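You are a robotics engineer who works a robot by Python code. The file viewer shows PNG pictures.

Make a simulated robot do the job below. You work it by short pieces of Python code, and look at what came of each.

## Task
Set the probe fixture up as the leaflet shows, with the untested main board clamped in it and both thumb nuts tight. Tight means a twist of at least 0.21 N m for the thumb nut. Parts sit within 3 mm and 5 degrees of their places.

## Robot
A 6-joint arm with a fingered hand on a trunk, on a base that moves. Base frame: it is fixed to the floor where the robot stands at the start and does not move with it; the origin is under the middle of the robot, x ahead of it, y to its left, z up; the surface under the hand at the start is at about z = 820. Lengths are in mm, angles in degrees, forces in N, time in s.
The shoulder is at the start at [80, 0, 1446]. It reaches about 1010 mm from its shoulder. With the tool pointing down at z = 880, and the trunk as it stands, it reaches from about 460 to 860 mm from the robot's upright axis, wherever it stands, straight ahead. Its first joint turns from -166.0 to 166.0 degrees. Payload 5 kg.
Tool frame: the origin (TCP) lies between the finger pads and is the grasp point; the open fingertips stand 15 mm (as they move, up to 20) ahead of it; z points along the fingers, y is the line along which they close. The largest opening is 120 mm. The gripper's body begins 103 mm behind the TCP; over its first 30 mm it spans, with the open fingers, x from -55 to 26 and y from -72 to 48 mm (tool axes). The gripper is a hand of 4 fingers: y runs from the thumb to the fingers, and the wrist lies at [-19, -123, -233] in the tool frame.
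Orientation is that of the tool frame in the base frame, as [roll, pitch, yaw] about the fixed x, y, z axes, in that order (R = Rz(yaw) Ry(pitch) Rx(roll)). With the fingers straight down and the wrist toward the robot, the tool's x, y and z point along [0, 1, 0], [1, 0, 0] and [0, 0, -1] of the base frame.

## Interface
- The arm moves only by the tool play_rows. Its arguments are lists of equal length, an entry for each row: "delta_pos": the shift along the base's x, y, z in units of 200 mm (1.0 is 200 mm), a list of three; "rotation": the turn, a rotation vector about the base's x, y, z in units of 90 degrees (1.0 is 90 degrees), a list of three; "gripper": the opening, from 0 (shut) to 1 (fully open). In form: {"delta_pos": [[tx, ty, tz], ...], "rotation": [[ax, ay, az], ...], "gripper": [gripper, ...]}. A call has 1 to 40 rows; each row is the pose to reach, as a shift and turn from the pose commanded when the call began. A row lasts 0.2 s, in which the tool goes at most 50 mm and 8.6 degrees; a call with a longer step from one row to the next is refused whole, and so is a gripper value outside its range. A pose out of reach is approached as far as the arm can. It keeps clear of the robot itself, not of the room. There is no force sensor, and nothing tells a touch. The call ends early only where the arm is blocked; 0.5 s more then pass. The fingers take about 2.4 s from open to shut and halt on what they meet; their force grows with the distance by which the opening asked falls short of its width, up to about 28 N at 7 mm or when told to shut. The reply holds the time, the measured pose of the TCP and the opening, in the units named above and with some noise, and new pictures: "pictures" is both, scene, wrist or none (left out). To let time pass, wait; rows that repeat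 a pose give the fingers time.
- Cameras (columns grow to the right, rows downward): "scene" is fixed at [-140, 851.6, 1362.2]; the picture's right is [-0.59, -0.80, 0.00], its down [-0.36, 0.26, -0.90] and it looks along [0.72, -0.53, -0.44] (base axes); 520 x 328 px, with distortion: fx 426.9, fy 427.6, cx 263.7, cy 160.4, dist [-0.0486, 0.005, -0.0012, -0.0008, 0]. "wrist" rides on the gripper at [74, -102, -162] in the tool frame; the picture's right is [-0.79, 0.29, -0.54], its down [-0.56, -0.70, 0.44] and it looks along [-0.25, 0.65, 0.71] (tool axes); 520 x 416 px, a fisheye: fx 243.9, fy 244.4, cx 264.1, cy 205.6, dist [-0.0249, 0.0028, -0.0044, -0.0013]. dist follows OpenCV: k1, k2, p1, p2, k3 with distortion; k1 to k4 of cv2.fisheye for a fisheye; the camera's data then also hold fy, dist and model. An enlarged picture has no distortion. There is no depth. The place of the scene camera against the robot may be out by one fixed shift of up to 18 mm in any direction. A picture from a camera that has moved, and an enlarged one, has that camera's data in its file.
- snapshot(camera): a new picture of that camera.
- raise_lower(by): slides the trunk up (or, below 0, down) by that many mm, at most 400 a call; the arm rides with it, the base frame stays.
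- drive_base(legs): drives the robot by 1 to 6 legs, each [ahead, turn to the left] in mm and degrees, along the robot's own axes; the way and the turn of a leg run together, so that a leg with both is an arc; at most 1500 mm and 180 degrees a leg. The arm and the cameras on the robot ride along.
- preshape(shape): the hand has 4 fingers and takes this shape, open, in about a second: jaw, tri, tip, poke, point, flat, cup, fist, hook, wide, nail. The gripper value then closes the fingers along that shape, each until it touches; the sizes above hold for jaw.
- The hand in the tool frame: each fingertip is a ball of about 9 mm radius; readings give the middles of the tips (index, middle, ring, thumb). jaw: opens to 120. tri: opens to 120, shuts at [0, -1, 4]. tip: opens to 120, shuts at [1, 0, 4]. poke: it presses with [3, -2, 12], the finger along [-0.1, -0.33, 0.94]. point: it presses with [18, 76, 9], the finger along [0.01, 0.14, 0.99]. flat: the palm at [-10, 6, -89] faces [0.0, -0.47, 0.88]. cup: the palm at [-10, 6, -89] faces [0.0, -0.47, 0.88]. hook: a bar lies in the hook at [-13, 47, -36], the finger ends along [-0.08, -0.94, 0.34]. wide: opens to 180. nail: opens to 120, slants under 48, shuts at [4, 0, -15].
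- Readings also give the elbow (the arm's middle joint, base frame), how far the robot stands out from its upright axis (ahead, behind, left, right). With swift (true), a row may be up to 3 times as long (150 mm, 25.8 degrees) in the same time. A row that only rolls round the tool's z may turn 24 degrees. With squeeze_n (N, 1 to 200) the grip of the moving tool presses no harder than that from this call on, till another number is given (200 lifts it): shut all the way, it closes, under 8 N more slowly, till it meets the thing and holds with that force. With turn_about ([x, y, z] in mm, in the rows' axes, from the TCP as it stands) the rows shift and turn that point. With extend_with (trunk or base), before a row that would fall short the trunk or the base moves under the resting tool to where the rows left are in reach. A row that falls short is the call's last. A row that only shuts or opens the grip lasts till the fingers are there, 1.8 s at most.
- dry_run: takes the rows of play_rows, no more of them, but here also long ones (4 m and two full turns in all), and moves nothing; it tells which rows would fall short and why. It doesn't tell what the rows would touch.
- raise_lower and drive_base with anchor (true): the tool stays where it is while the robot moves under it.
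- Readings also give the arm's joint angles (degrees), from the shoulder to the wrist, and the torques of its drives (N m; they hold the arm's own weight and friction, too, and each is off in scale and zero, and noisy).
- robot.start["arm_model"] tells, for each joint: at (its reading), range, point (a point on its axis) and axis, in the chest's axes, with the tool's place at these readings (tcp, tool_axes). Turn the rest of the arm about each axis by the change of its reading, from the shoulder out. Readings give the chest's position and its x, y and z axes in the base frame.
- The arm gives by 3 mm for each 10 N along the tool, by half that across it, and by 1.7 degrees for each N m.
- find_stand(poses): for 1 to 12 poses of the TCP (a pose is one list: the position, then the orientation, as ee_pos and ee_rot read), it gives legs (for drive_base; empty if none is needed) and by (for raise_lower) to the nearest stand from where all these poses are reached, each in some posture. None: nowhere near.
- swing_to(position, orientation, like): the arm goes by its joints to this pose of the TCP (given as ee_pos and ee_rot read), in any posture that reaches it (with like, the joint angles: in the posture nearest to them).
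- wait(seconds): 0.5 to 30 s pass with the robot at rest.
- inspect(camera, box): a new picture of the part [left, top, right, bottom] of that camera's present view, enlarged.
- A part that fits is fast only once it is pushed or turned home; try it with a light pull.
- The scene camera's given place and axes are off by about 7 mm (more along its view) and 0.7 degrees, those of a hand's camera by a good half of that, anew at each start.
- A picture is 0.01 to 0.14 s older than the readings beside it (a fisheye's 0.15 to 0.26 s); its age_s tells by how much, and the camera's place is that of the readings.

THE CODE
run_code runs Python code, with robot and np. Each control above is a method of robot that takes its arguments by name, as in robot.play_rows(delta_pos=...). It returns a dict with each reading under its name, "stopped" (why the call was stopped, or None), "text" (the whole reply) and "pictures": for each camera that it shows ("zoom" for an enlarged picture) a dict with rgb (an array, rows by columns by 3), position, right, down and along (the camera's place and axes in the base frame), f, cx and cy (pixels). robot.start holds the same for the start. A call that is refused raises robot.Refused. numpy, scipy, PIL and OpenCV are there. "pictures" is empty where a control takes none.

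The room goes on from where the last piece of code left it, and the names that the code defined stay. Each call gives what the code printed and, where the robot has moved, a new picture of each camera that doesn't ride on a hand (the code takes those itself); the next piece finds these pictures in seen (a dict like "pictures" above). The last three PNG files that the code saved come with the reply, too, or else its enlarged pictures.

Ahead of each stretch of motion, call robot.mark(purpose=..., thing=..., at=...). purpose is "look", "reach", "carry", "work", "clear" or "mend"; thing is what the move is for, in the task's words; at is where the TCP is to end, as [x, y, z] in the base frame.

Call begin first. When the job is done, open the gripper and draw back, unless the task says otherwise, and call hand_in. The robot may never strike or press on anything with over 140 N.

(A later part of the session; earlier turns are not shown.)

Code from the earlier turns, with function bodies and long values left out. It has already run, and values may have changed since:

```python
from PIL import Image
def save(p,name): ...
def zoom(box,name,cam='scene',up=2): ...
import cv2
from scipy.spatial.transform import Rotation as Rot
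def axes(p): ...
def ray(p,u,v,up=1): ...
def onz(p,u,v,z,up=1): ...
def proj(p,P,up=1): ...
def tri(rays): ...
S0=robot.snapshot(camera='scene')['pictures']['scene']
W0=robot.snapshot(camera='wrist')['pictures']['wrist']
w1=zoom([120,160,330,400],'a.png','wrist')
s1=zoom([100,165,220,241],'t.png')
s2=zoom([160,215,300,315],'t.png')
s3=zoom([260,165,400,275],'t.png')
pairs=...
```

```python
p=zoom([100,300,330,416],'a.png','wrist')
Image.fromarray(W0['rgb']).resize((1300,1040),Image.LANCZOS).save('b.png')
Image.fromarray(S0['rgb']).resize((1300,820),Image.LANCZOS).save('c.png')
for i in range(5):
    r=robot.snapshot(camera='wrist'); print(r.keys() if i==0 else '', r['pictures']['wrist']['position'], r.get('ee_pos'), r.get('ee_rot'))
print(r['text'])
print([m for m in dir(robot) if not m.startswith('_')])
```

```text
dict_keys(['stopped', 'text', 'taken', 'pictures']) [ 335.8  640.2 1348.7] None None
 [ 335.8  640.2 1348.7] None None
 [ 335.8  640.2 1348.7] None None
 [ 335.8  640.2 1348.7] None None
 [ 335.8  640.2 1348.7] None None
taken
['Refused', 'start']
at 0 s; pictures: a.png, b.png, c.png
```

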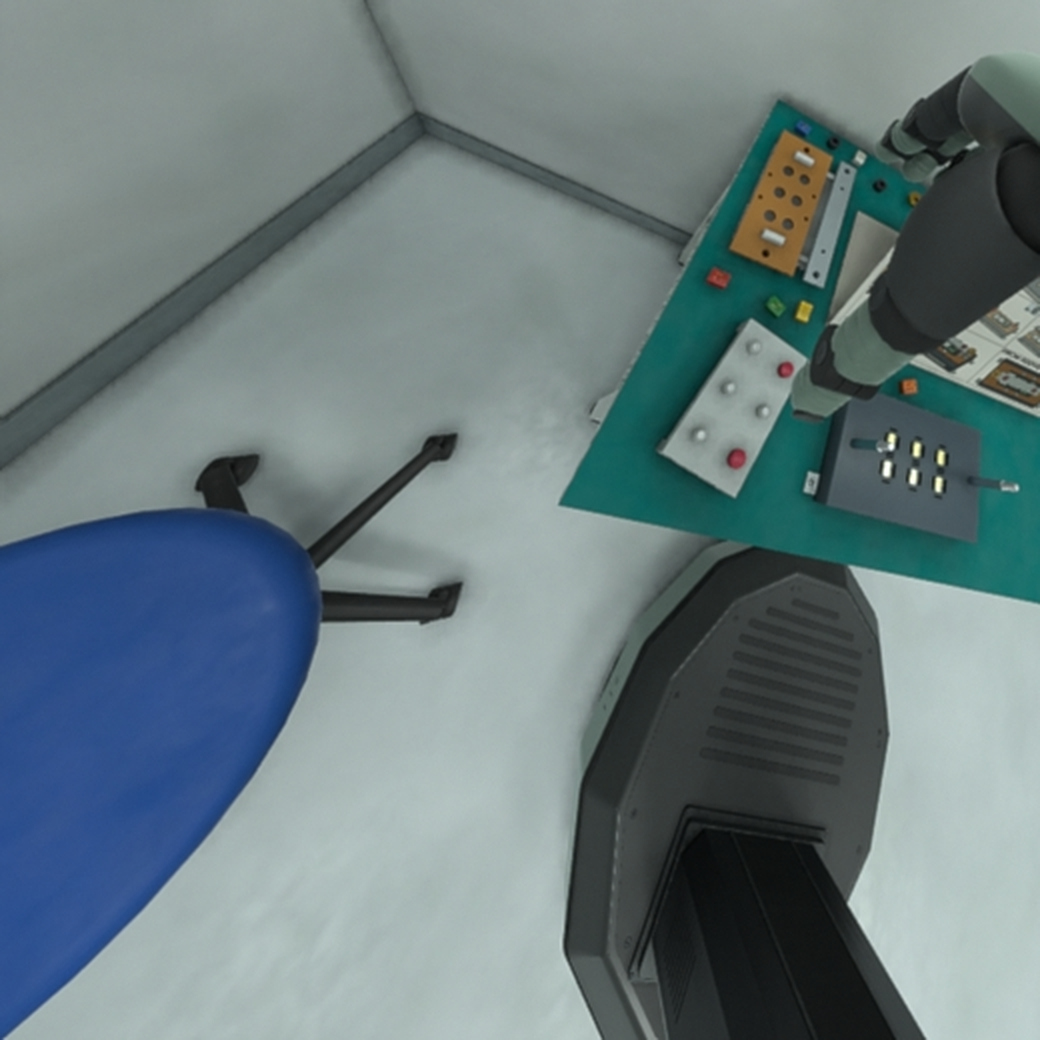

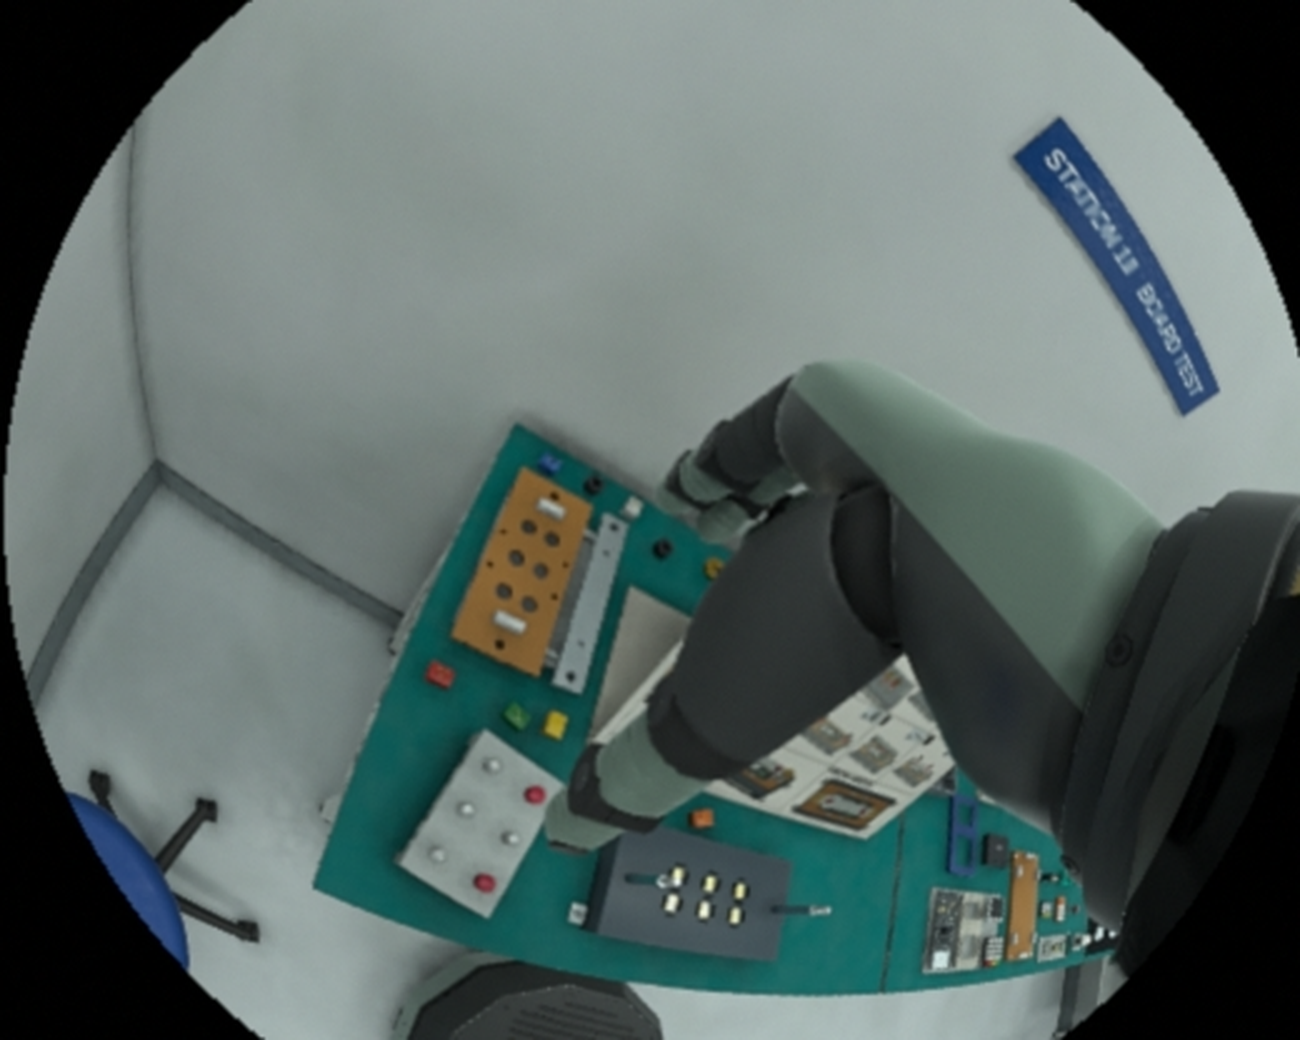

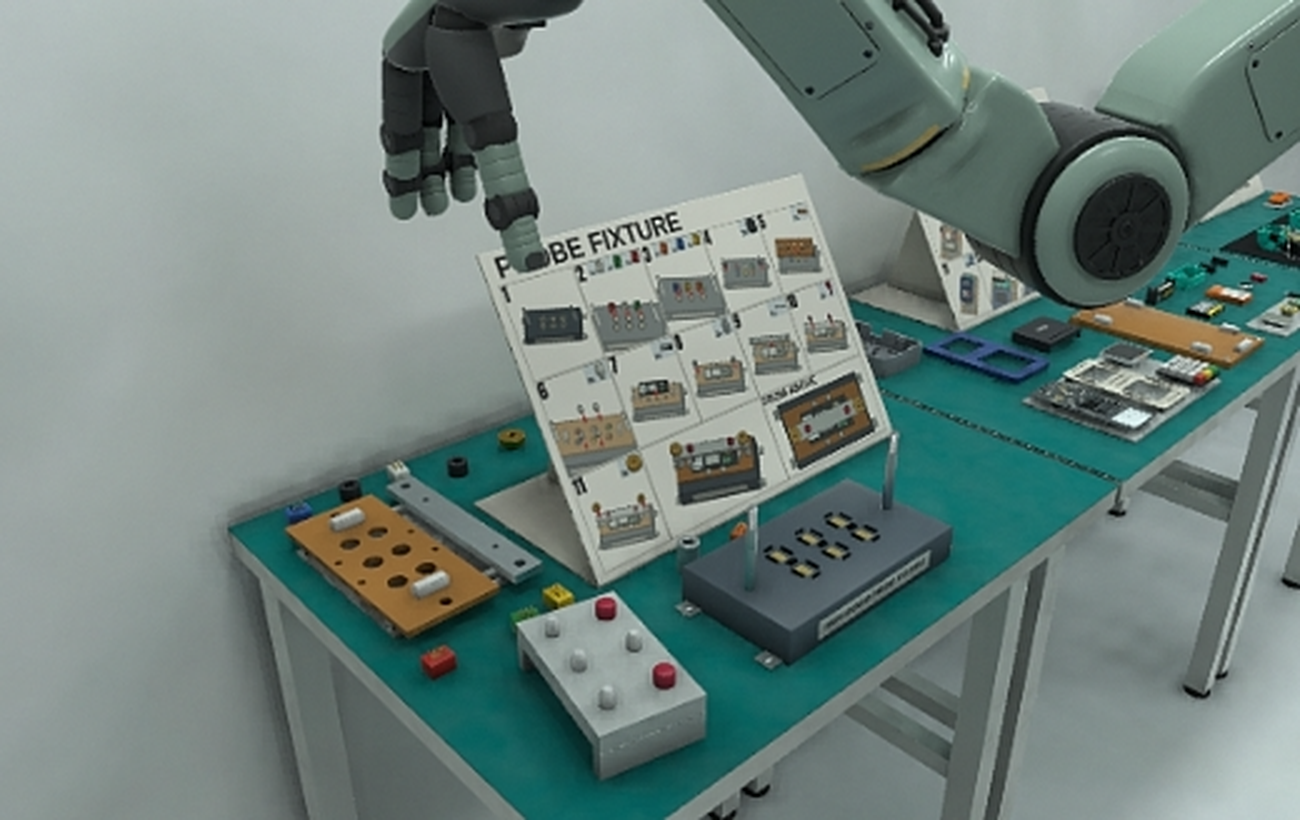

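```python
wB=zoom([100,300,330,416],'t.png','wrist')
S=lambda u,v:ray(S0,u,v,2.5); W=lambda u,v:ray(W0,u,v,2.5)
print('tblBL',*tri([S(227,528),ray(w1,559,43,2)]))
print('leafR',*tri([S(893,433),ray(w1,993,572,2)]))
print('leafbackL',*tri([S(475,502),ray(w1,692,231,2)]))
print('seam front',*tri([S(1119,481),W(884,991)]))
ZT=773
for k,uv in {'leafL':(600,587),'leafR':(893,433),'leafbackL':(475,502),'BL':(227,528),'backedge':(530,418),'front':(700,818),'seam':(1119,481),'left':(527,819)}.items(): print(k,onz(S0,*uv,ZT,2.5))
for k,uv in {'BL':(559,43),'FL':(194,717),'F':(1039,890),'leafR':(993,572),'leafbackL':(692,231)}.items(): print(k,onz(w1,*uv,ZT,2))
items={'blue':((s1,168,327),(600,88)),'black1':((s1,348,246),(653,114)),'white':((s1,514,187),(697,138)),'black2':((s1,720,164),(730,185)),'nut':((s1,906,75),(790,209)),
'red':((s2,166,305),(462,340)),'green':((s2,392,200),(556,388)),'yellow':((s2,476,143),(603,397)),'orange':((s3,320,277),(778,522)),'barh1':((s1,542,250),(674,163)),'barh2':((s1,934,513),(622,336))}
for k,(a,b) in items.items(): print(k,*tri([ray(a[0],a[1],a[2],2),ray(w1,*b,2)]))
for k,uv in {'stool1':(455,440),'stool2':(458,592),'stool3':(250,460),'leg':(598,415),'legback':(685,255),'wallcorner':(420,135)}.items(): print(k,onz(wB,*uv,0,2))
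for z in (250,300):
  for k,uv in {'basefront':(800,573),'baseL':(620,815),'baseR':(888,735),'colFL':(700,830),'colFR':(812,845)}.items(): print(z,k,onz(wB,*uv,z,2))
for k,uv in {'leg far':(1197,695),'leg b':(725,815),'leg b2':(757,793)}.items(): print(k,onz(S0,*uv,0,2.5))
# leaflet top: on the vertical plane through its side edge
for uv,y in (((476,256),432),((800,173),18)):
    o,d=S(*uv); print('leaf top',o+d*(y-o[1])/d[1])
```

```text
tblBL [856.07 662.41 765.82] [2.801492178821532, 2.8014921788211327]
leafR [575.94 -17.28 784.42] [3.5209275112152887, 3.520927511215375]
leafbackL [735.82 439.93 777.18] [3.078586846668077, 3.078586846668183]
seam front [ 358.14 -138.2   780.19] [3.3892398508518475, 3.389239850851857]
leafL [541.19 416.87 773.  ]
leafR [588.02 -28.35 773.  ]
leafbackL [743.05 439.95 773.  ]
BL [846.81 666.73 773.  ]
backedge [876.05 295.87 773.  ]
front [273.52 510.94 773.  ]
seam [ 362.74 -143.89  773.  ]
left [344.61 608.88 773.  ]
BL [847.72 659.75 773.  ]
FL [276.16 600.4  773.  ]
F [ 349.51 -105.73  773.  ]
leafR [580.88 -35.91 773.  ]
leafbackL [737.64 435.56 773.  ]
blue [818.62 599.35 785.62] [1.630740039656435, 1.630740039656304]
black1 [833.38 536.58 784.29] [2.945373104887135, 2.9453731048871346]
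white [845.62 477.36 779.62] [2.523269775801352, 2.5232697758012916]
black2 [810.99 421.24 785.28] [2.7340583809496026, 2.734058380949664]
nut [837.48 337.76 780.36] [3.597623917072772, 3.597623917072583]
red [520.49 586.1  790.22] [2.1048839729021567, 2.1048839729020785]
green [522.6  502.23 791.97] [2.7250257905389006, 2.7250257905390423]
yellow [535.37 461.76 789.94] [2.8395334515638355, 2.8395334515636876]
orange [513.35 265.82 792.48] [2.8629335892012864, 2.862933589201399]
barh1 [788.97 492.1  788.68] [2.8011576112123744, 2.801157611212153]
barh2 [587.54 469.81 796.03] [2.7376657513339593, 2.7376657513339095]
stool1 [233.62 797.41   0.  ]
stool2 [ 42.5  616.96   0.  ]
stool3 [ 121.04 1038.39    0.  ]
leg [359.5  582.61   0.  ]
legback [788.04 631.21   0.  ]
wallcorner [ 730.75 1337.69    0.  ]
250 basefront [244.57  62.46 250.  ]
250 baseL [-66.63 236.73 250.  ]
250 baseR [  69.29 -237.31  250.  ]
250 colFL [-68.2  100.24 250.  ]
250 colFR [ -65.09 -114.81  250.  ]
300 basefront [248.72  88.75 300.  ]
300 baseL [-48.31 255.09 300.  ]
300 baseR [  81.42 -197.37  300.  ]
300 colFL [-49.81 124.81 300.  ]
300 colFR [-46.85 -80.45 300.  ]
leg far [ 481.43 -858.85    0.  ]
leg b [796.67  27.6    0.  ]
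leg b2 [800.99 -44.84   0.  ]
leaf top [ 710.95  432.   1049.16]
leaf top [ 722.12   18.   1061.34]
at 0 s; pictures: t.png
```

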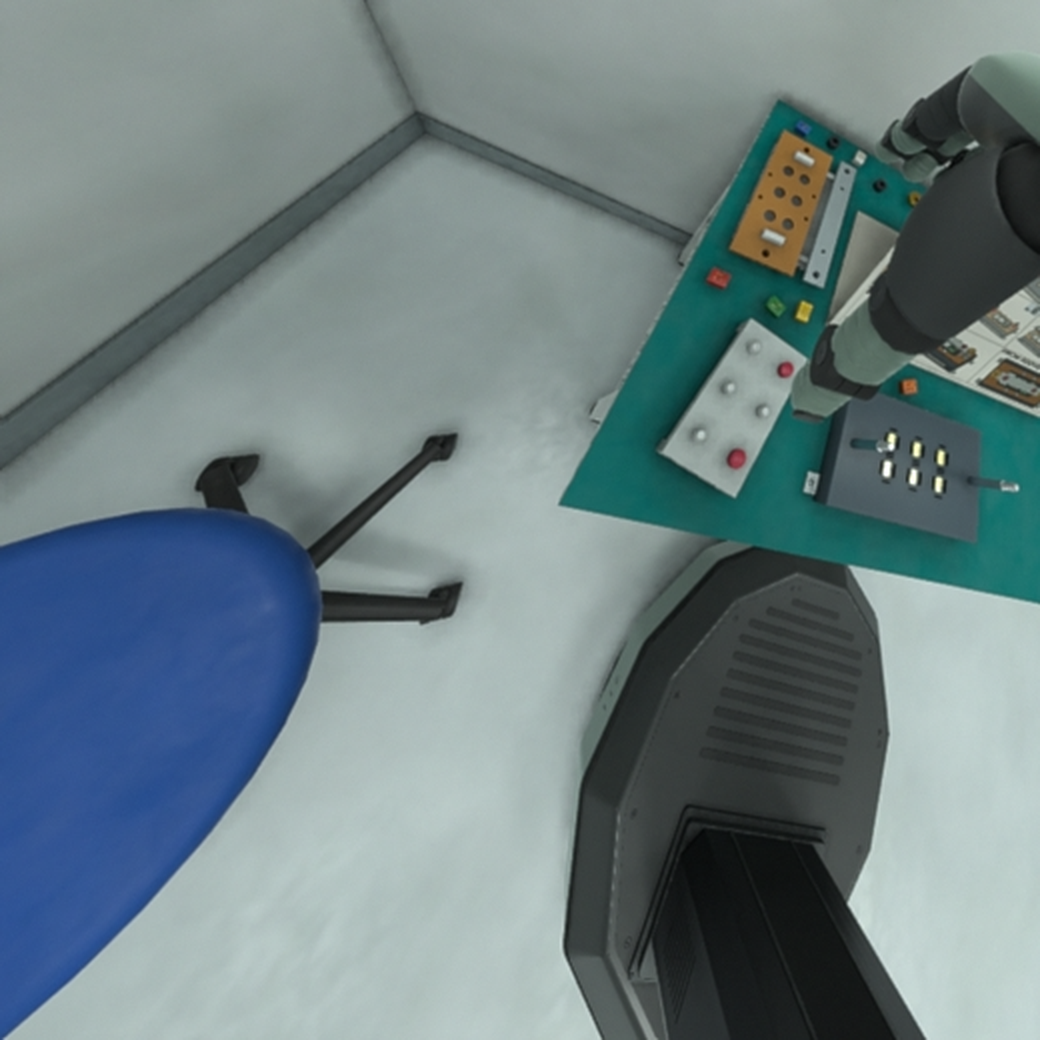

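```python
AM=robot.start['arm_model']
Q0=np.array(AM['at']);PT=np.array(AM['point']);AX=np.array(AM['axis']);RNG=np.array(AM['range'])
T0=np.eye(4);T0[:3,:3]=np.array(AM['tool_axes']).T;T0[:3,3]=AM['tcp']
u_,_,vt_=np.linalg.svd(T0[:3,:3]);T0[:3,:3]=u_@vt_
JI=[0,1,3,4,5,6]
def rotm(a,th):
    a=a/np.linalg.norm(a);K=np.array([[0,-a[2],a[1]],[a[2],0,-a[0]],[-a[1],a[0],0]]);return np.eye(3)+np.sin(th)*K+(1-np.cos(th))*K@K
def fk(q,full=False):
    M=np.eye(4);pts=[];axs=[];Ms=[]
    for i in JI:
        pts.append(M[:3,:3]@PT[i]+M[:3,3]);axs.append(M[:3,:3]@AX[i])
        R=rotm(AX[i],np.radians(q[i]-Q0[i]));E=np.eye(4);E[:3,:3]=R;E[:3,3]=PT[i]-R@PT[i];M=M@E;Ms.append(M)
    T=M@T0
    return (T,np.array(pts),np.array(axs),Ms) if full else T
def chestT(st):
    T=np.eye(4);T[:3,:3]=rotm(np.array([0,0,1.]),np.radians(st[2]));T[:3,3]=[st[0],st[1],st[3]];return T
def ik(P,R,st,q0,it=60):
    C=chestT(st);Pc=C[:3,:3].T@(np.array(P)-C[:3,3]);Rc=C[:3,:3].T@R;q=np.array(q0,float)
    for k in range(it):
        T,pts,axs,_=fk(q,True)
        e=np.r_[(Pc-T[:3,3])/300,Rot.from_matrix(Rc@T[:3,:3].T).as_rotvec()]
        if np.linalg.norm(e)<1e-4: break
        J=np.vstack([np.cross(axs,T[:3,3]-pts).T/300,axs.T])
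        dq=np.linalg.solve(J.T@J+1e-3*np.eye(6),J.T@e);m=np.abs(dq).max()
        if m>0.3:dq*=0.3/m
        q[JI]+=np.degrees(dq);q=np.clip(q,RNG[:,0],RNG[:,1])
    return q,np.linalg.norm(e)
def Rdown(az,lean=0,leanaz=0):
    # az: heading of the tool's y (thumb->fingers); lean: fingers tip toward heading leanaz
    a=np.radians(az);y=np.array([np.cos(a),np.sin(a),0]);z=np.array([0,0,-1.]);R=np.array([np.cross(y,z),y,z]).T
    b=np.radians(leanaz);h=np.array([np.cos(b),np.sin(b),0]);return rotm(np.cross(z,h),np.radians(lean))@R
def rpy(R): return Rot.from_matrix(R).as_euler('xyz',degrees=True)
def Rof(e): return Rot.from_euler('xyz',e,degrees=True).as_matrix()
print(rpy(Rdown(0)))
st0=[0,0,0,1446]
for P,az in [((423,250,830),6),((423,250,830),96),((423,250,830),-84),((520,586,790),0),((520,586,790),90),((520,586,790),-84)]:
    q,e=ik(P,Rdown(az),st0,Q0);T,pts,_,_=fk(q,True);print(P,az,q,round(e,4),'elbow',pts[2]+[0,0,1446])
def pose(P,R): return [float(x) for x in list(P)+list(rpy(R))]
r=robot.find_stand(poses=[pose((423,250,830),Rdown(6)),pose((423,250,830),Rdown(96)),pose((818,600,790),Rdown(6,20,6)),pose((845,477,790),Rdown(6,20,6)),pose((356,478,830),Rdown(6))]);print(r)
```

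```text
[180.   0.  90.]
(423, 250, 830) 6 [-44.39  -9.55   0.   110.19 -23.2  -71.58  40.03] 0.0 elbow [  58.94  -20.8  1038.18]
(423, 250, 830) 96 [-19.11   2.42   0.    97.76  35.88 -90.4  -73.46] 0.0 elbow [ 132.66   18.03 1040.96]
(423, 250, 830) -84 [ -50.08   14.87    0.     81.87  -30.17 -115.    123.99] 0.1309 elbow [ 171.    108.56 1062.55]
(520, 586, 790) 0 [-60.71  46.58   0.    22.43 -37.27 -54.82  77.92] 0.0867 elbow [ 237.65  280.84 1194.43]
(520, 586, 790) 90 [-45.31  55.62   0.     2.85  39.24 -36.94 -70.71] 0.1017 elbow [ 331.59  254.15 1248.2 ]
(520, 586, 790) -84 [-60.05  61.65   0.     2.   -17.63 -90.57 148.02] 0.5128 elbow [ 268.    326.08 1286.87]
{'stopped': None, 'text': 'legs: None\nby: None', 'legs': None, 'by': None, 'pictures': {}}
at 0 s; pictures: scene
```

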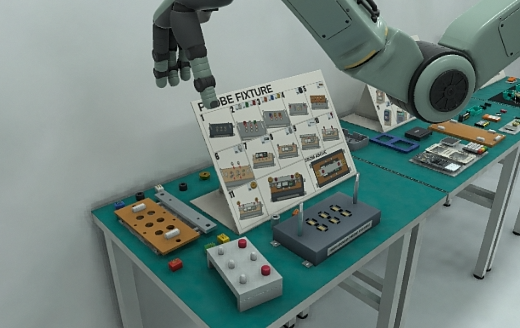

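```python
CP=np.array([436.0,567.0,1187.7]);CR=Rdown(0)
def dry(poses,P0=None,R0=None):
    P0=CP if P0 is None else P0;R0=CR if R0 is None else R0
    dp=[list((np.array(P)-P0)/200) for P,R in poses];ro=[list(Rot.from_matrix(R@R0.T).as_rotvec(degrees=True)/90) for P,R in poses]
    return robot.dry_run(delta_pos=dp,rotation=ro,gripper=[1.0]*len(dp))
for a in (0,30,45,60,75,90,110):
    d=np.array([np.cos(np.radians(a)),np.sin(np.radians(a)),0]);poses=[(np.array([80,0,860])+d*r,Rdown(a)) for r in (500,420,380,350,320,290,260,230,200)]
    r=dry(poses);print(a,r['text'][:600])
```

```text
0 would fall short: row 4, 5, 6, 7, 8, 9 (row 4: the arm would meet the robot's body; short by 31.0 mm and 0.0 degrees; no clear posture reaches the last pose from here; it does with the base 100.0 mm ahead and 0.0 to the left; it does with the tool turned by [11.0, -11.0, 0.0] degrees about the base axes; with extend_with the robot looks for a place from which the rows are in reach)
fingertips at the last pose, as now bent (base frame): [[348.0, 8.0, 856.0], [349.0, -14.0, 855.0], [349.0, -36.0, 860.0], [211.0, 0.0, 858.0]]
30 would fall short: row 3, 4, 5, 6, 7, 8, 9 (row 3: the arm would meet the robot's body; short by 5.0 mm and 0.0 degrees; the last pose is in reach with the trunk moved by 50.0 mm; with extend_with the robot looks for a place from which the rows are in reach)
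fingertips at the last pose, as now bent (base frame): [[308.0, 141.0, 856.0], [320.0, 122.0, 855.0], [331.0, 103.0, 860.0], [193.0, 65.0, 858.0]]
45 would fall short: row 4, 5, 6, 7, 8, 9 (row 4: the arm would meet the robot's body; short by 25.0 mm and 0.0 degrees; the last pose is in reach with the trunk moved by 50.0 mm; with extend_with the robot looks for a place from which the rows are in reach)
fingertips at the last pose, as now bent (base frame): [[264.0, 195.0, 856.0], [280.0, 180.0, 855.0], [295.0, 164.0, 860.0], [172.0, 92.0, 858.0]]
60 would fall short: row 5, 6, 7, 8, 9 (row 5: the arm would meet the robot's body; short by 25.0 mm and 0.0 degrees; the last pose is in reach with the trunk moved by 50.0 mm; with extend_with the robot looks for a place from which the rows are in reach)
fingertips at the last pose, as now bent (base frame): [[207.0, 236.0, 856.0], [226.0, 226.0, 855.0], [246.0, 215.0, 860.0], [145.0, 113.0, 858.0]]
75 every row is in reach
fingertips at the last pose, as now bent (base frame): [[142.0, 261.0, 856.0], [163.0, 256.0, 855.0], [184.0, 250.0, 860.0], [114.0, 126.0, 858.0]]
90 every row is in reach
fingertips at the last pose, as now bent (base frame): [[72.0, 268.0, 856.0], [94.0, 269.0, 855.0], [116.0, 269.0, 860.0], [80.0, 131.0, 858.0]]
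110 would fall short: row 6, 7, 8, 9 (row 6: the arm would meet the robot's body; short by 6.0 mm and 0.0 degrees; another posture of the arm reaches the last pose; with extend_with the robot looks for a place from which the rows are in reach)
fingertips at the last pose, as now bent (base frame): [[-19.0, 249.0, 856.0], [1.0, 257.0, 855.0], [22.0, 265.0, 860.0], [35.0, 123.0, 858.0]]
at 0 s; pictures: scene
```

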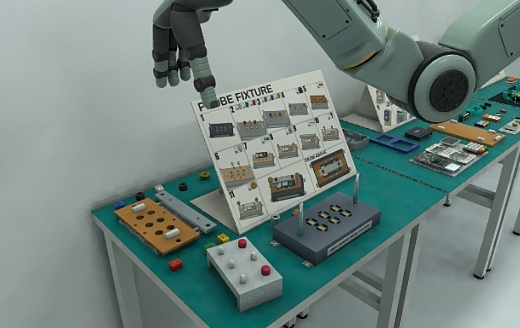

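```python
pb=zoom([160,370,290,416],'a.png','wrist')
for z in (30,150,250):
    print(z,[onz(wB,*uv,z,2)[:2].round() for uv in [(583,770),(620,660),(690,565),(722,542),(848,566),(878,630),(888,735),(850,900),(565,945)]])
pl=zoom([270,190,520,328],'b.png')
pc=zoom([20,250,200,400],'c.png','wrist')
```

```text
30 [array([-109.,  255.]), array([ 21., 280.]), array([177., 225.]), array([230., 174.]), array([ 270., -187.]), array([ 176., -324.]), array([  16., -413.]), array([-200., -387.]), array([-269.,  160.])]
150 [array([-68., 290.]), array([ 50., 313.]), array([192., 263.]), array([240., 216.]), array([ 276., -111.]), array([ 191., -236.]), array([  45., -317.]), array([-151., -294.]), array([-214.,  204.])]
250 [array([-35., 320.]), array([ 74., 340.]), array([204., 294.]), array([248., 252.]), array([281., -49.]), array([ 203., -163.]), array([  69., -237.]), array([-111., -216.]), array([-168.,  241.])]
at 0 s; pictures: a.png, b.png, c.png
```

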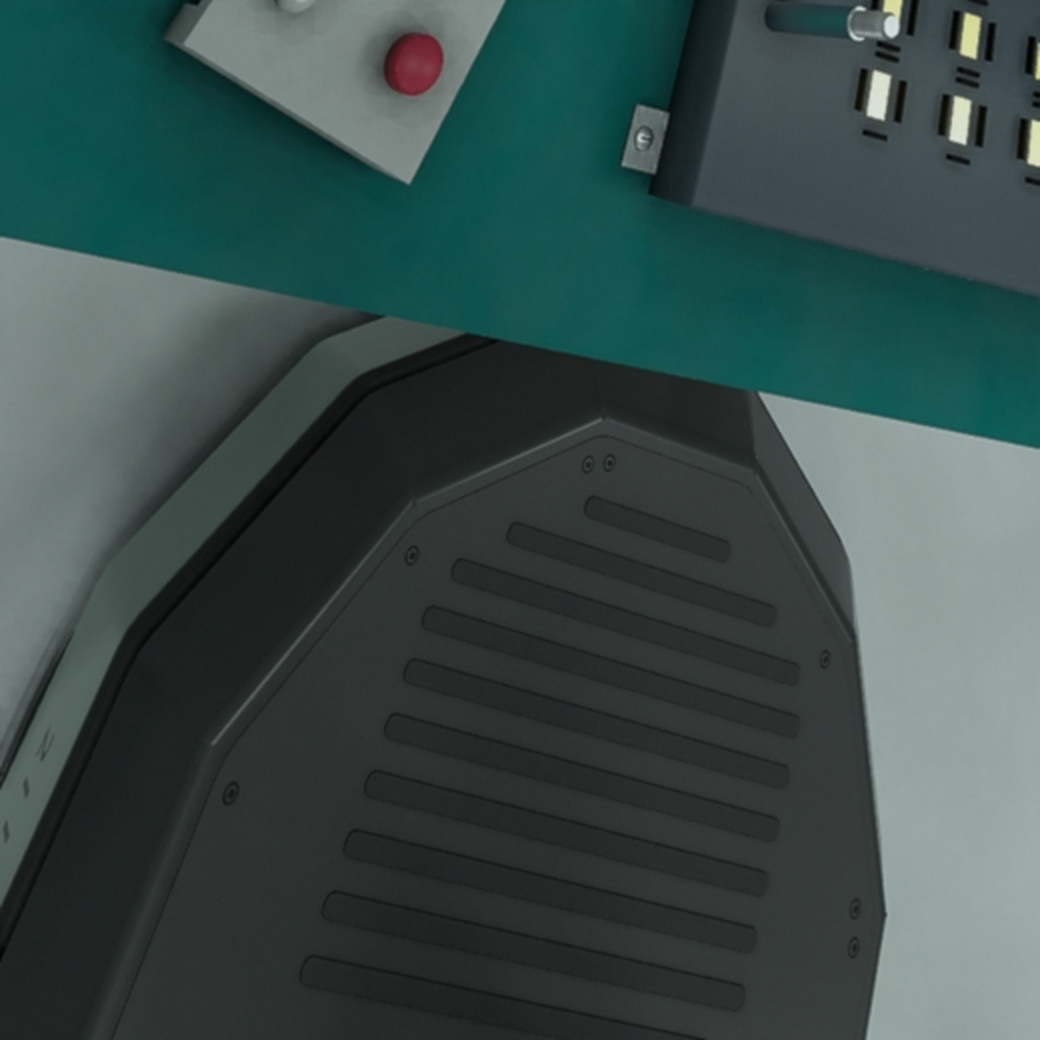

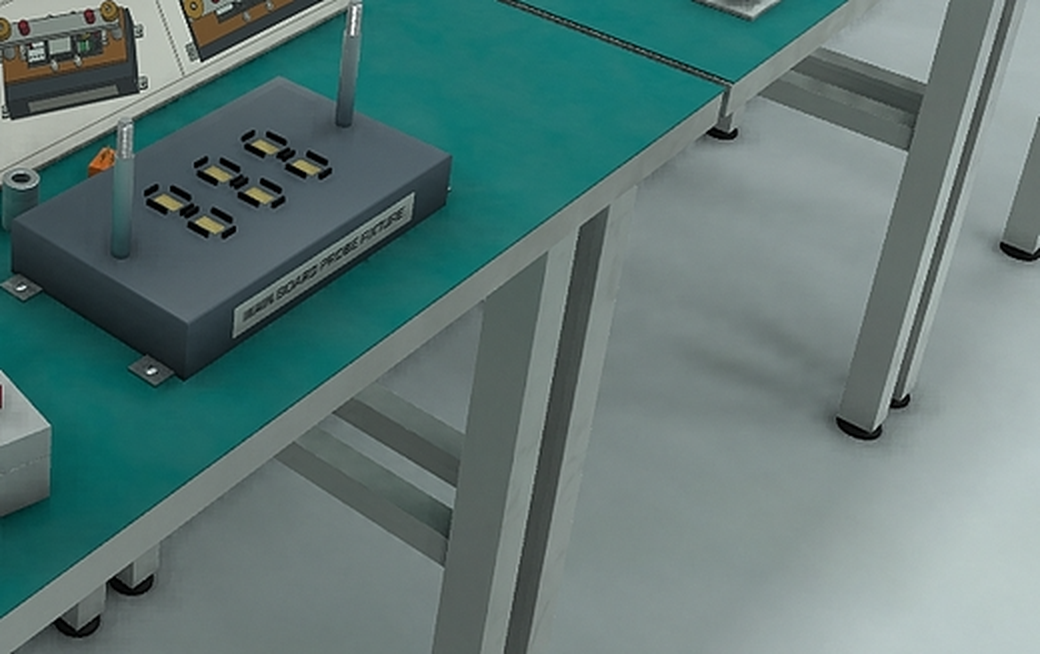

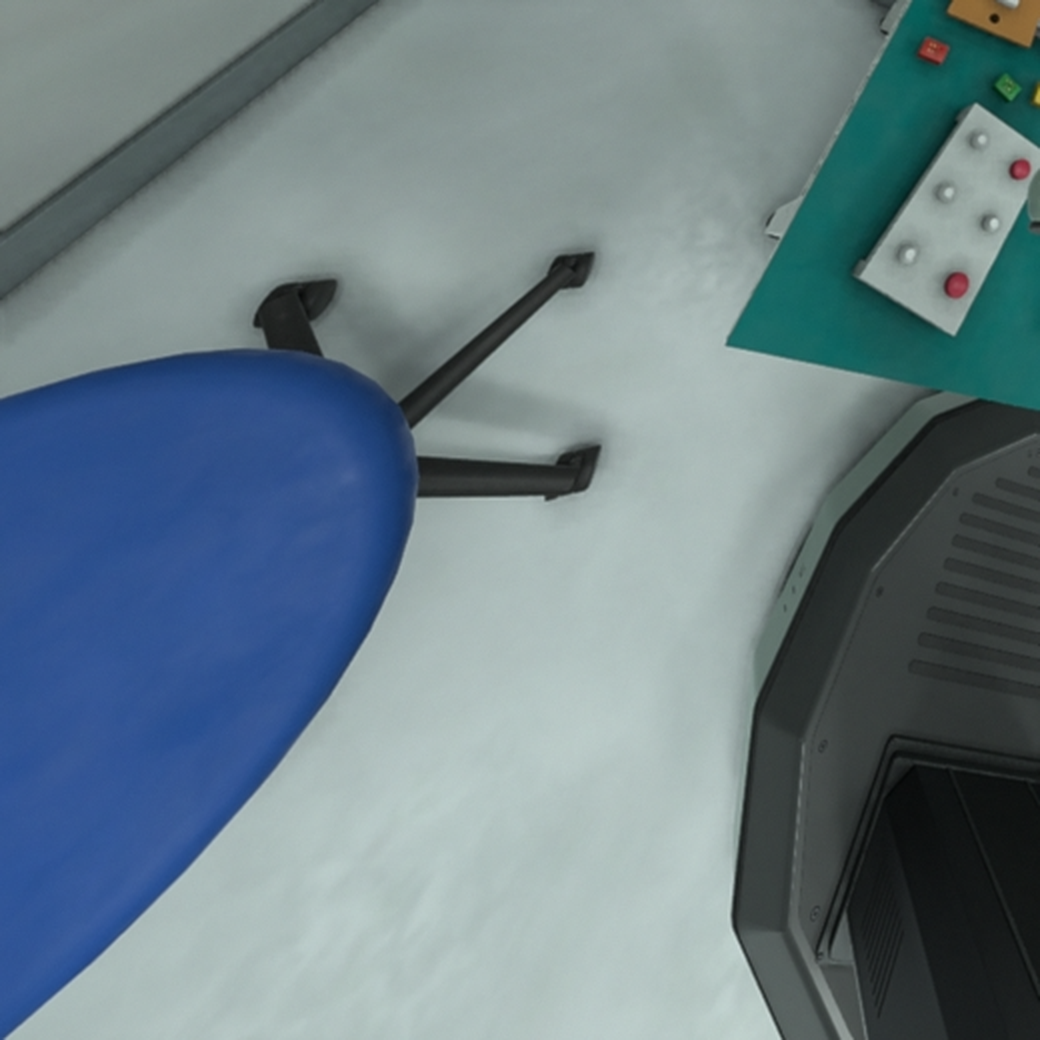

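```python
zr=zoom([155,236,242,291],'a.png');zp=zoom([285,192,372,247],'b.png');zw=zoom([235,335,325,385],'c.png','wrist')
```

```text
at 0 s; pictures: a.png, b.png, c.png
```

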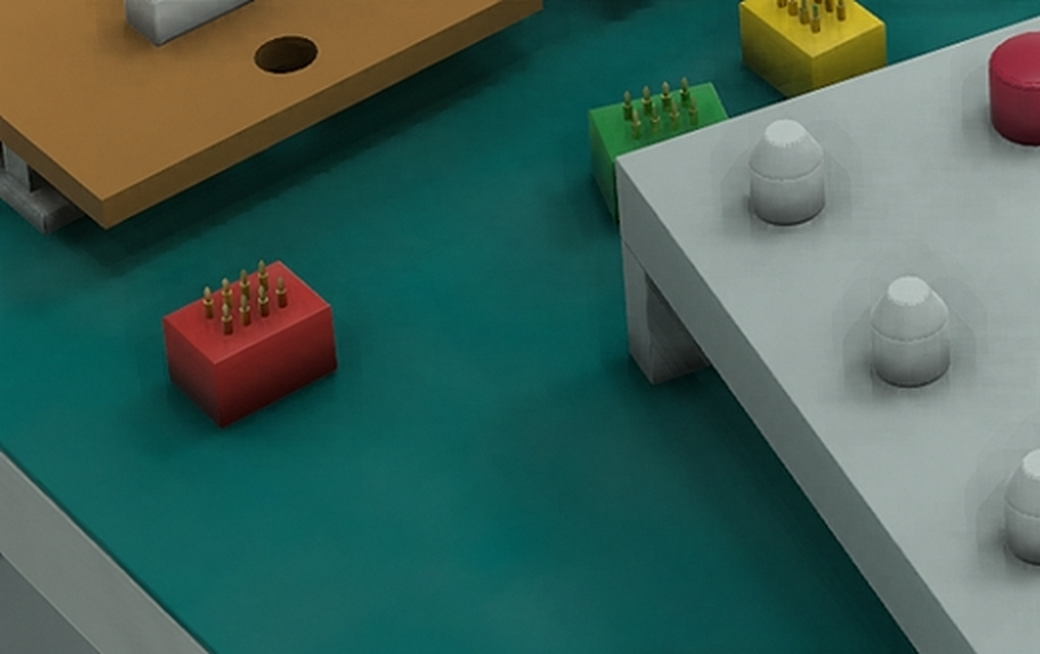

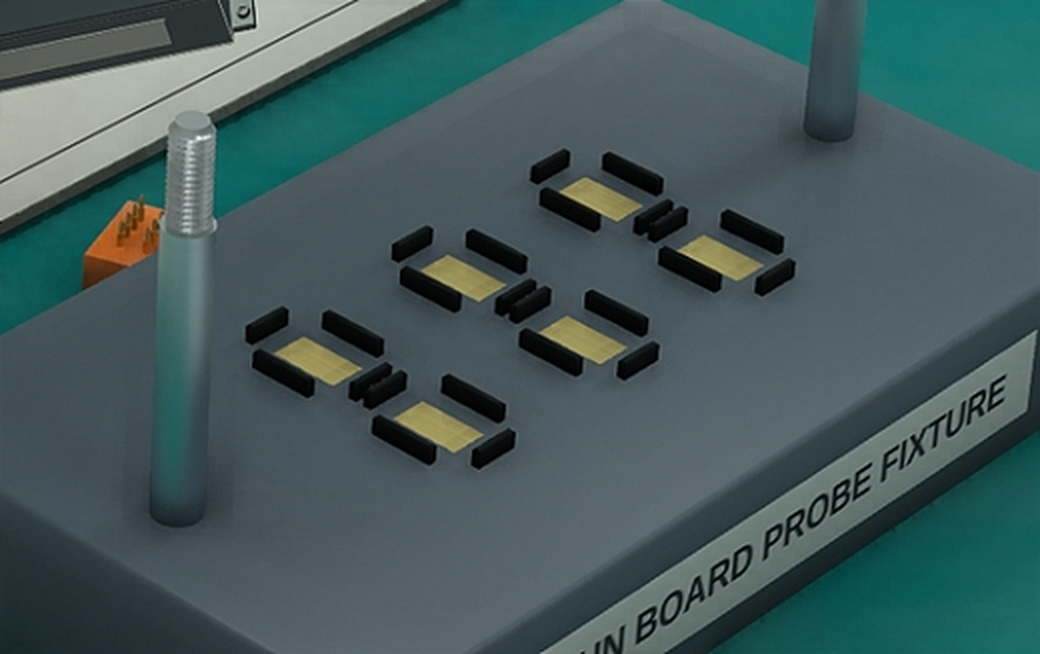

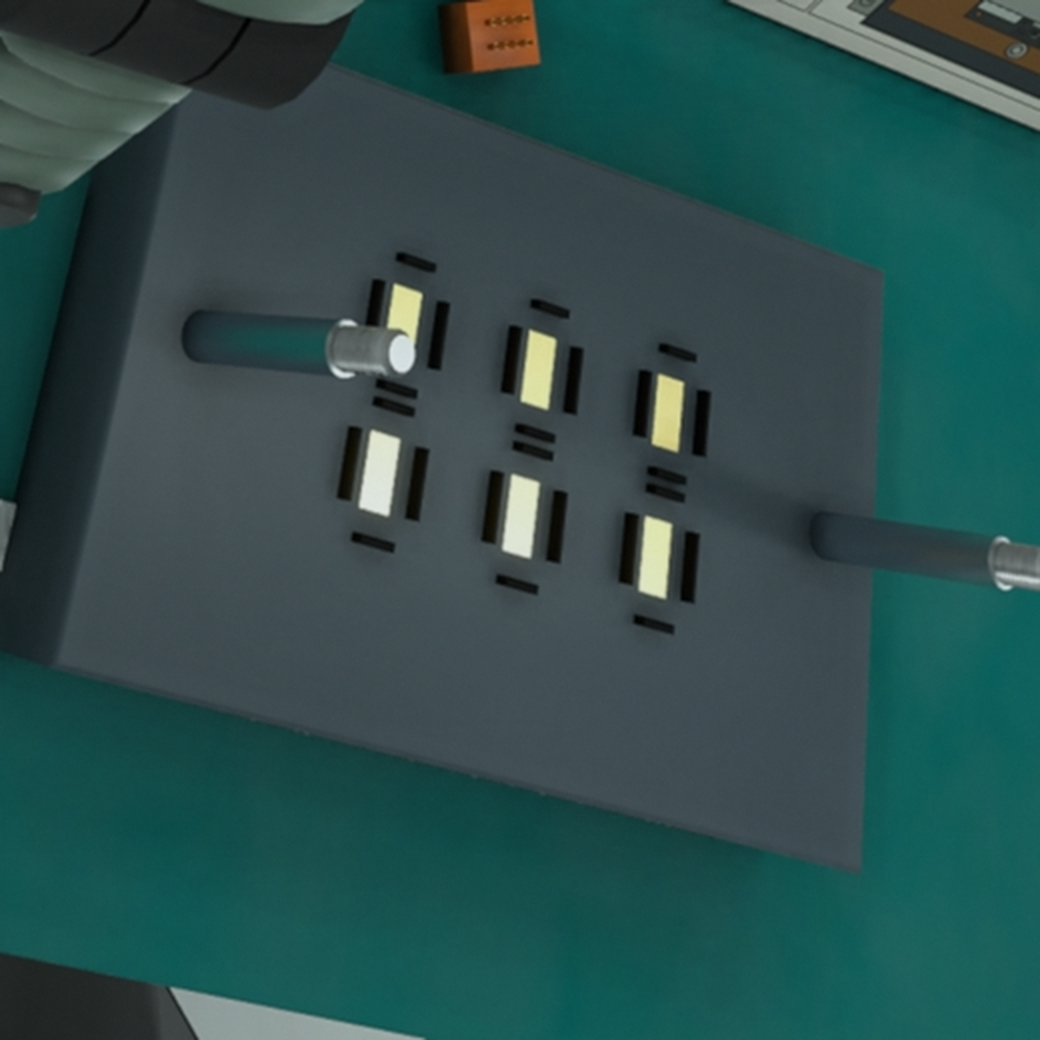

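```python
c=[onz(zr,*uv,790,2) for uv in [(163,318),(279,261),(332,306),(217,364)]];c=np.array(c);print(c,c.mean(0),np.linalg.norm(c-np.roll(c,1,0),axis=1),np.degrees(np.arctan2(*(c[1]-c[0]+c[2]-c[3])[1::-1])))
for z in (774,776,778): print(z,onz(zr,222,426,z,2))
g=np.array([onz(zr,*uv,790,2) for uv in [(590,110),(711,83)]]);print('green',g,np.degrees(np.arctan2(*(g[1]-g[0])[1::-1])))
pads=np.array([onz(zp,*uv,815,2) for uv in [(318,360),(463,278),(601,199),(437,427),(583,341),(720,258)]]);print(pads)
print(np.array([onz(zp,*uv,815,2) for uv in [(178,512),(829,130)]]))
print(np.array([onz(zw,*uv,815,2) for uv in [(403,322),(539,370),(668,413),(380,473),(521,516),(655,557)]]))
print(np.array([onz(zp,*uv,815,2) for uv in [(250,342),(288,321),(252,367),(313,396),(323,326),(383,356),(352,400),(392,378)]]))
```

```text
[[527.57 601.19 790.  ]
 [529.5  578.15 790.  ]
 [513.01 576.15 790.  ]
 [511.01 598.91 790.  ]] [520.27 588.6  790.  ] [16.71 23.11 16.62 22.85] -85.0978992629248
774 [513.91 598.24 774.  ]
776 [511.69 599.1  776.  ]
778 [509.47 599.96 778.  ]
green [[534.53 512.93 790.  ]
 [528.26 490.92 790.  ]] -105.8812602868385
[[434.59 293.2  815.  ]
 [438.51 251.79 815.  ]
 [442.69 210.07 815.  ]
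 [405.35 290.1  815.  ]
 [409.28 248.37 815.  ]
 [413.75 206.53 815.  ]]
[[413.98 345.93 815.  ]
 [433.5  154.22 815.  ]]
[[435.06 287.39 815.  ]
 [438.87 245.16 815.  ]
 [443.16 203.28 815.  ]
 [405.12 284.12 815.  ]
 [409.44 242.17 815.  ]
 [413.72 200.23 815.  ]]
[[446.73 299.58 815.  ]
 [447.7  289.02 815.  ]
 [440.28 304.79 815.  ]
 [426.4  301.9  815.  ]
 [442.46 284.77 815.  ]
 [428.25 282.41 815.  ]
 [421.1  296.9  815.  ]
 [421.91 286.   815.  ]]
at 0 s; pictures: none, as the robot has not moved
```

```python
from scipy.spatial.transform import Slerp
LOG=[];G=1.0;LAST=robot.start
def upd(r):
    global LAST
    LAST=r;LOG.append((CP.copy(),CR.copy(),np.array(r['ee_pos']),Rof(r['ee_rot'])))
def show(r=None):
    r=r or LAST
    print('t',r['time_s'],'stop',r['stopped'],'pos',r['ee_pos'],'err',np.array(r['ee_pos'])-CP,'rerr',Rot.from_matrix(Rof(r['ee_rot'])@CR.T).as_rotvec(degrees=True),'w',r['gripper_width'])
    print('  q',r['joint angles'],'tq',r['joint torques'],'chest',r['chest position'],'tips',r['fingertips'])
def path(wps,v=45,w=8.0,blend=0,ease=True):
    # wps: list of (P,R,g); returns rows along a polyline with rounded corners
    Ps=[CP]+[np.array(x[0],float) for x in wps];Rs=[CR]+[x[1] for x in wps];gs=[G]+[x[2] for x in wps]
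    vs=[x[3] if len(x)>3 else v for x in wps]
    d=[max(np.linalg.norm(Ps[i+1]-Ps[i])/vs[i],np.degrees(Rot.from_matrix(Rs[i+1]@Rs[i].T).magnitude())/w,abs(gs[i+1]-gs[i])*12,1e-3) for i in range(len(wps))]
    t=np.r_[0,np.cumsum(d)];sl=Slerp(t,Rot.from_matrix(np.array(Rs)));Ps=np.array(Ps)
    f=lambda s:np.array([np.interp(s,t,Ps[:,k]) for k in range(3)]).T
    e=1.0 if (ease and t[-1]>2) else 0.0
    n=int(np.ceil(t[-1]+e));T=t[-1]+e;rows=[]
    for k in range(1,n+1):
        x=T*k/n
        s=x if e==0 else (x*x/(2*e) if x<e else (t[-1]-(T-x)**2/(2*e) if x>T-e else x-e/2))
        s=min(max(s,0),t[-1]);b=min(blend,s,t[-1]-s)
        P=f(np.linspace(s-b,s+b,9)).mean(0) if b>0 else f(s)
        rows.append((P,sl(s).as_matrix(),float(np.interp(s,t,gs))))
    return rows
def play(rows,**kw):
    global CP,CR,G
    while rows:
        part,rows=rows[:40],rows[40:]
        r=robot.play_rows(delta_pos=[[float(x) for x in (P-CP)/200] for P,R,g in part],rotation=[[float(x) for x in Rot.from_matrix(R@CR.T).as_rotvec(degrees=True)/90] for P,R,g in part],gripper=[float(np.clip(g,0,1)) for P,R,g in part],**kw)
        CP,CR,G=np.array(part[-1][0],float),part[-1][1],part[-1][2];upd(r)
        if r['stopped'] or 'short' in r['text']: print('!!',r['text']);break
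    show();return r
def go(wps,v=45,w=8.0,blend=0,**kw): return play(path(wps,v,w,blend),**kw)
def drypath(rows):
    out=[]
    rr=rows if len(rows)<=40 else [rows[int(i)] for i in np.linspace(0,len(rows)-1,40)]
    return dry([(P,R) for P,R,g in rr],CP,CR)['text'].split('\n')[0]
robot.mark(purpose='reach',thing='red probe block',at=[520,588,960])
r=robot.preshape(shape='tip');upd(r);show()
wp=[((490,565,990),Rdown(50),40/120)]
print(drypath(path(wp)))
zoom([130,0,240,110],'a.png');zoom([180,130,400,350],'b.png','wrist')
```

```text
t 0.9 stop None pos [436.2, 567.4, 1187.9] err [0.2 0.4 0.2] rerr [ 0.   0.1 -0. ] w 116.1
  q [-67.0, 48.3, 0.0, 87.4, -37.3, -114.1, 44.7] tq [-1.47, 30.65, 0.77, 8.71, -0.71, 0.88, 0.16] chest [0.8, 0.3, 1445.9] tips [[1.3, 63.8, 4.8], [-11.3, -4.0, -49.7], [-32.7, -8.6, -62.6], [-0.6, -71.1, 1.7]]
every row is in reach
at 1 s; pictures: scene, a.png, b.png
```

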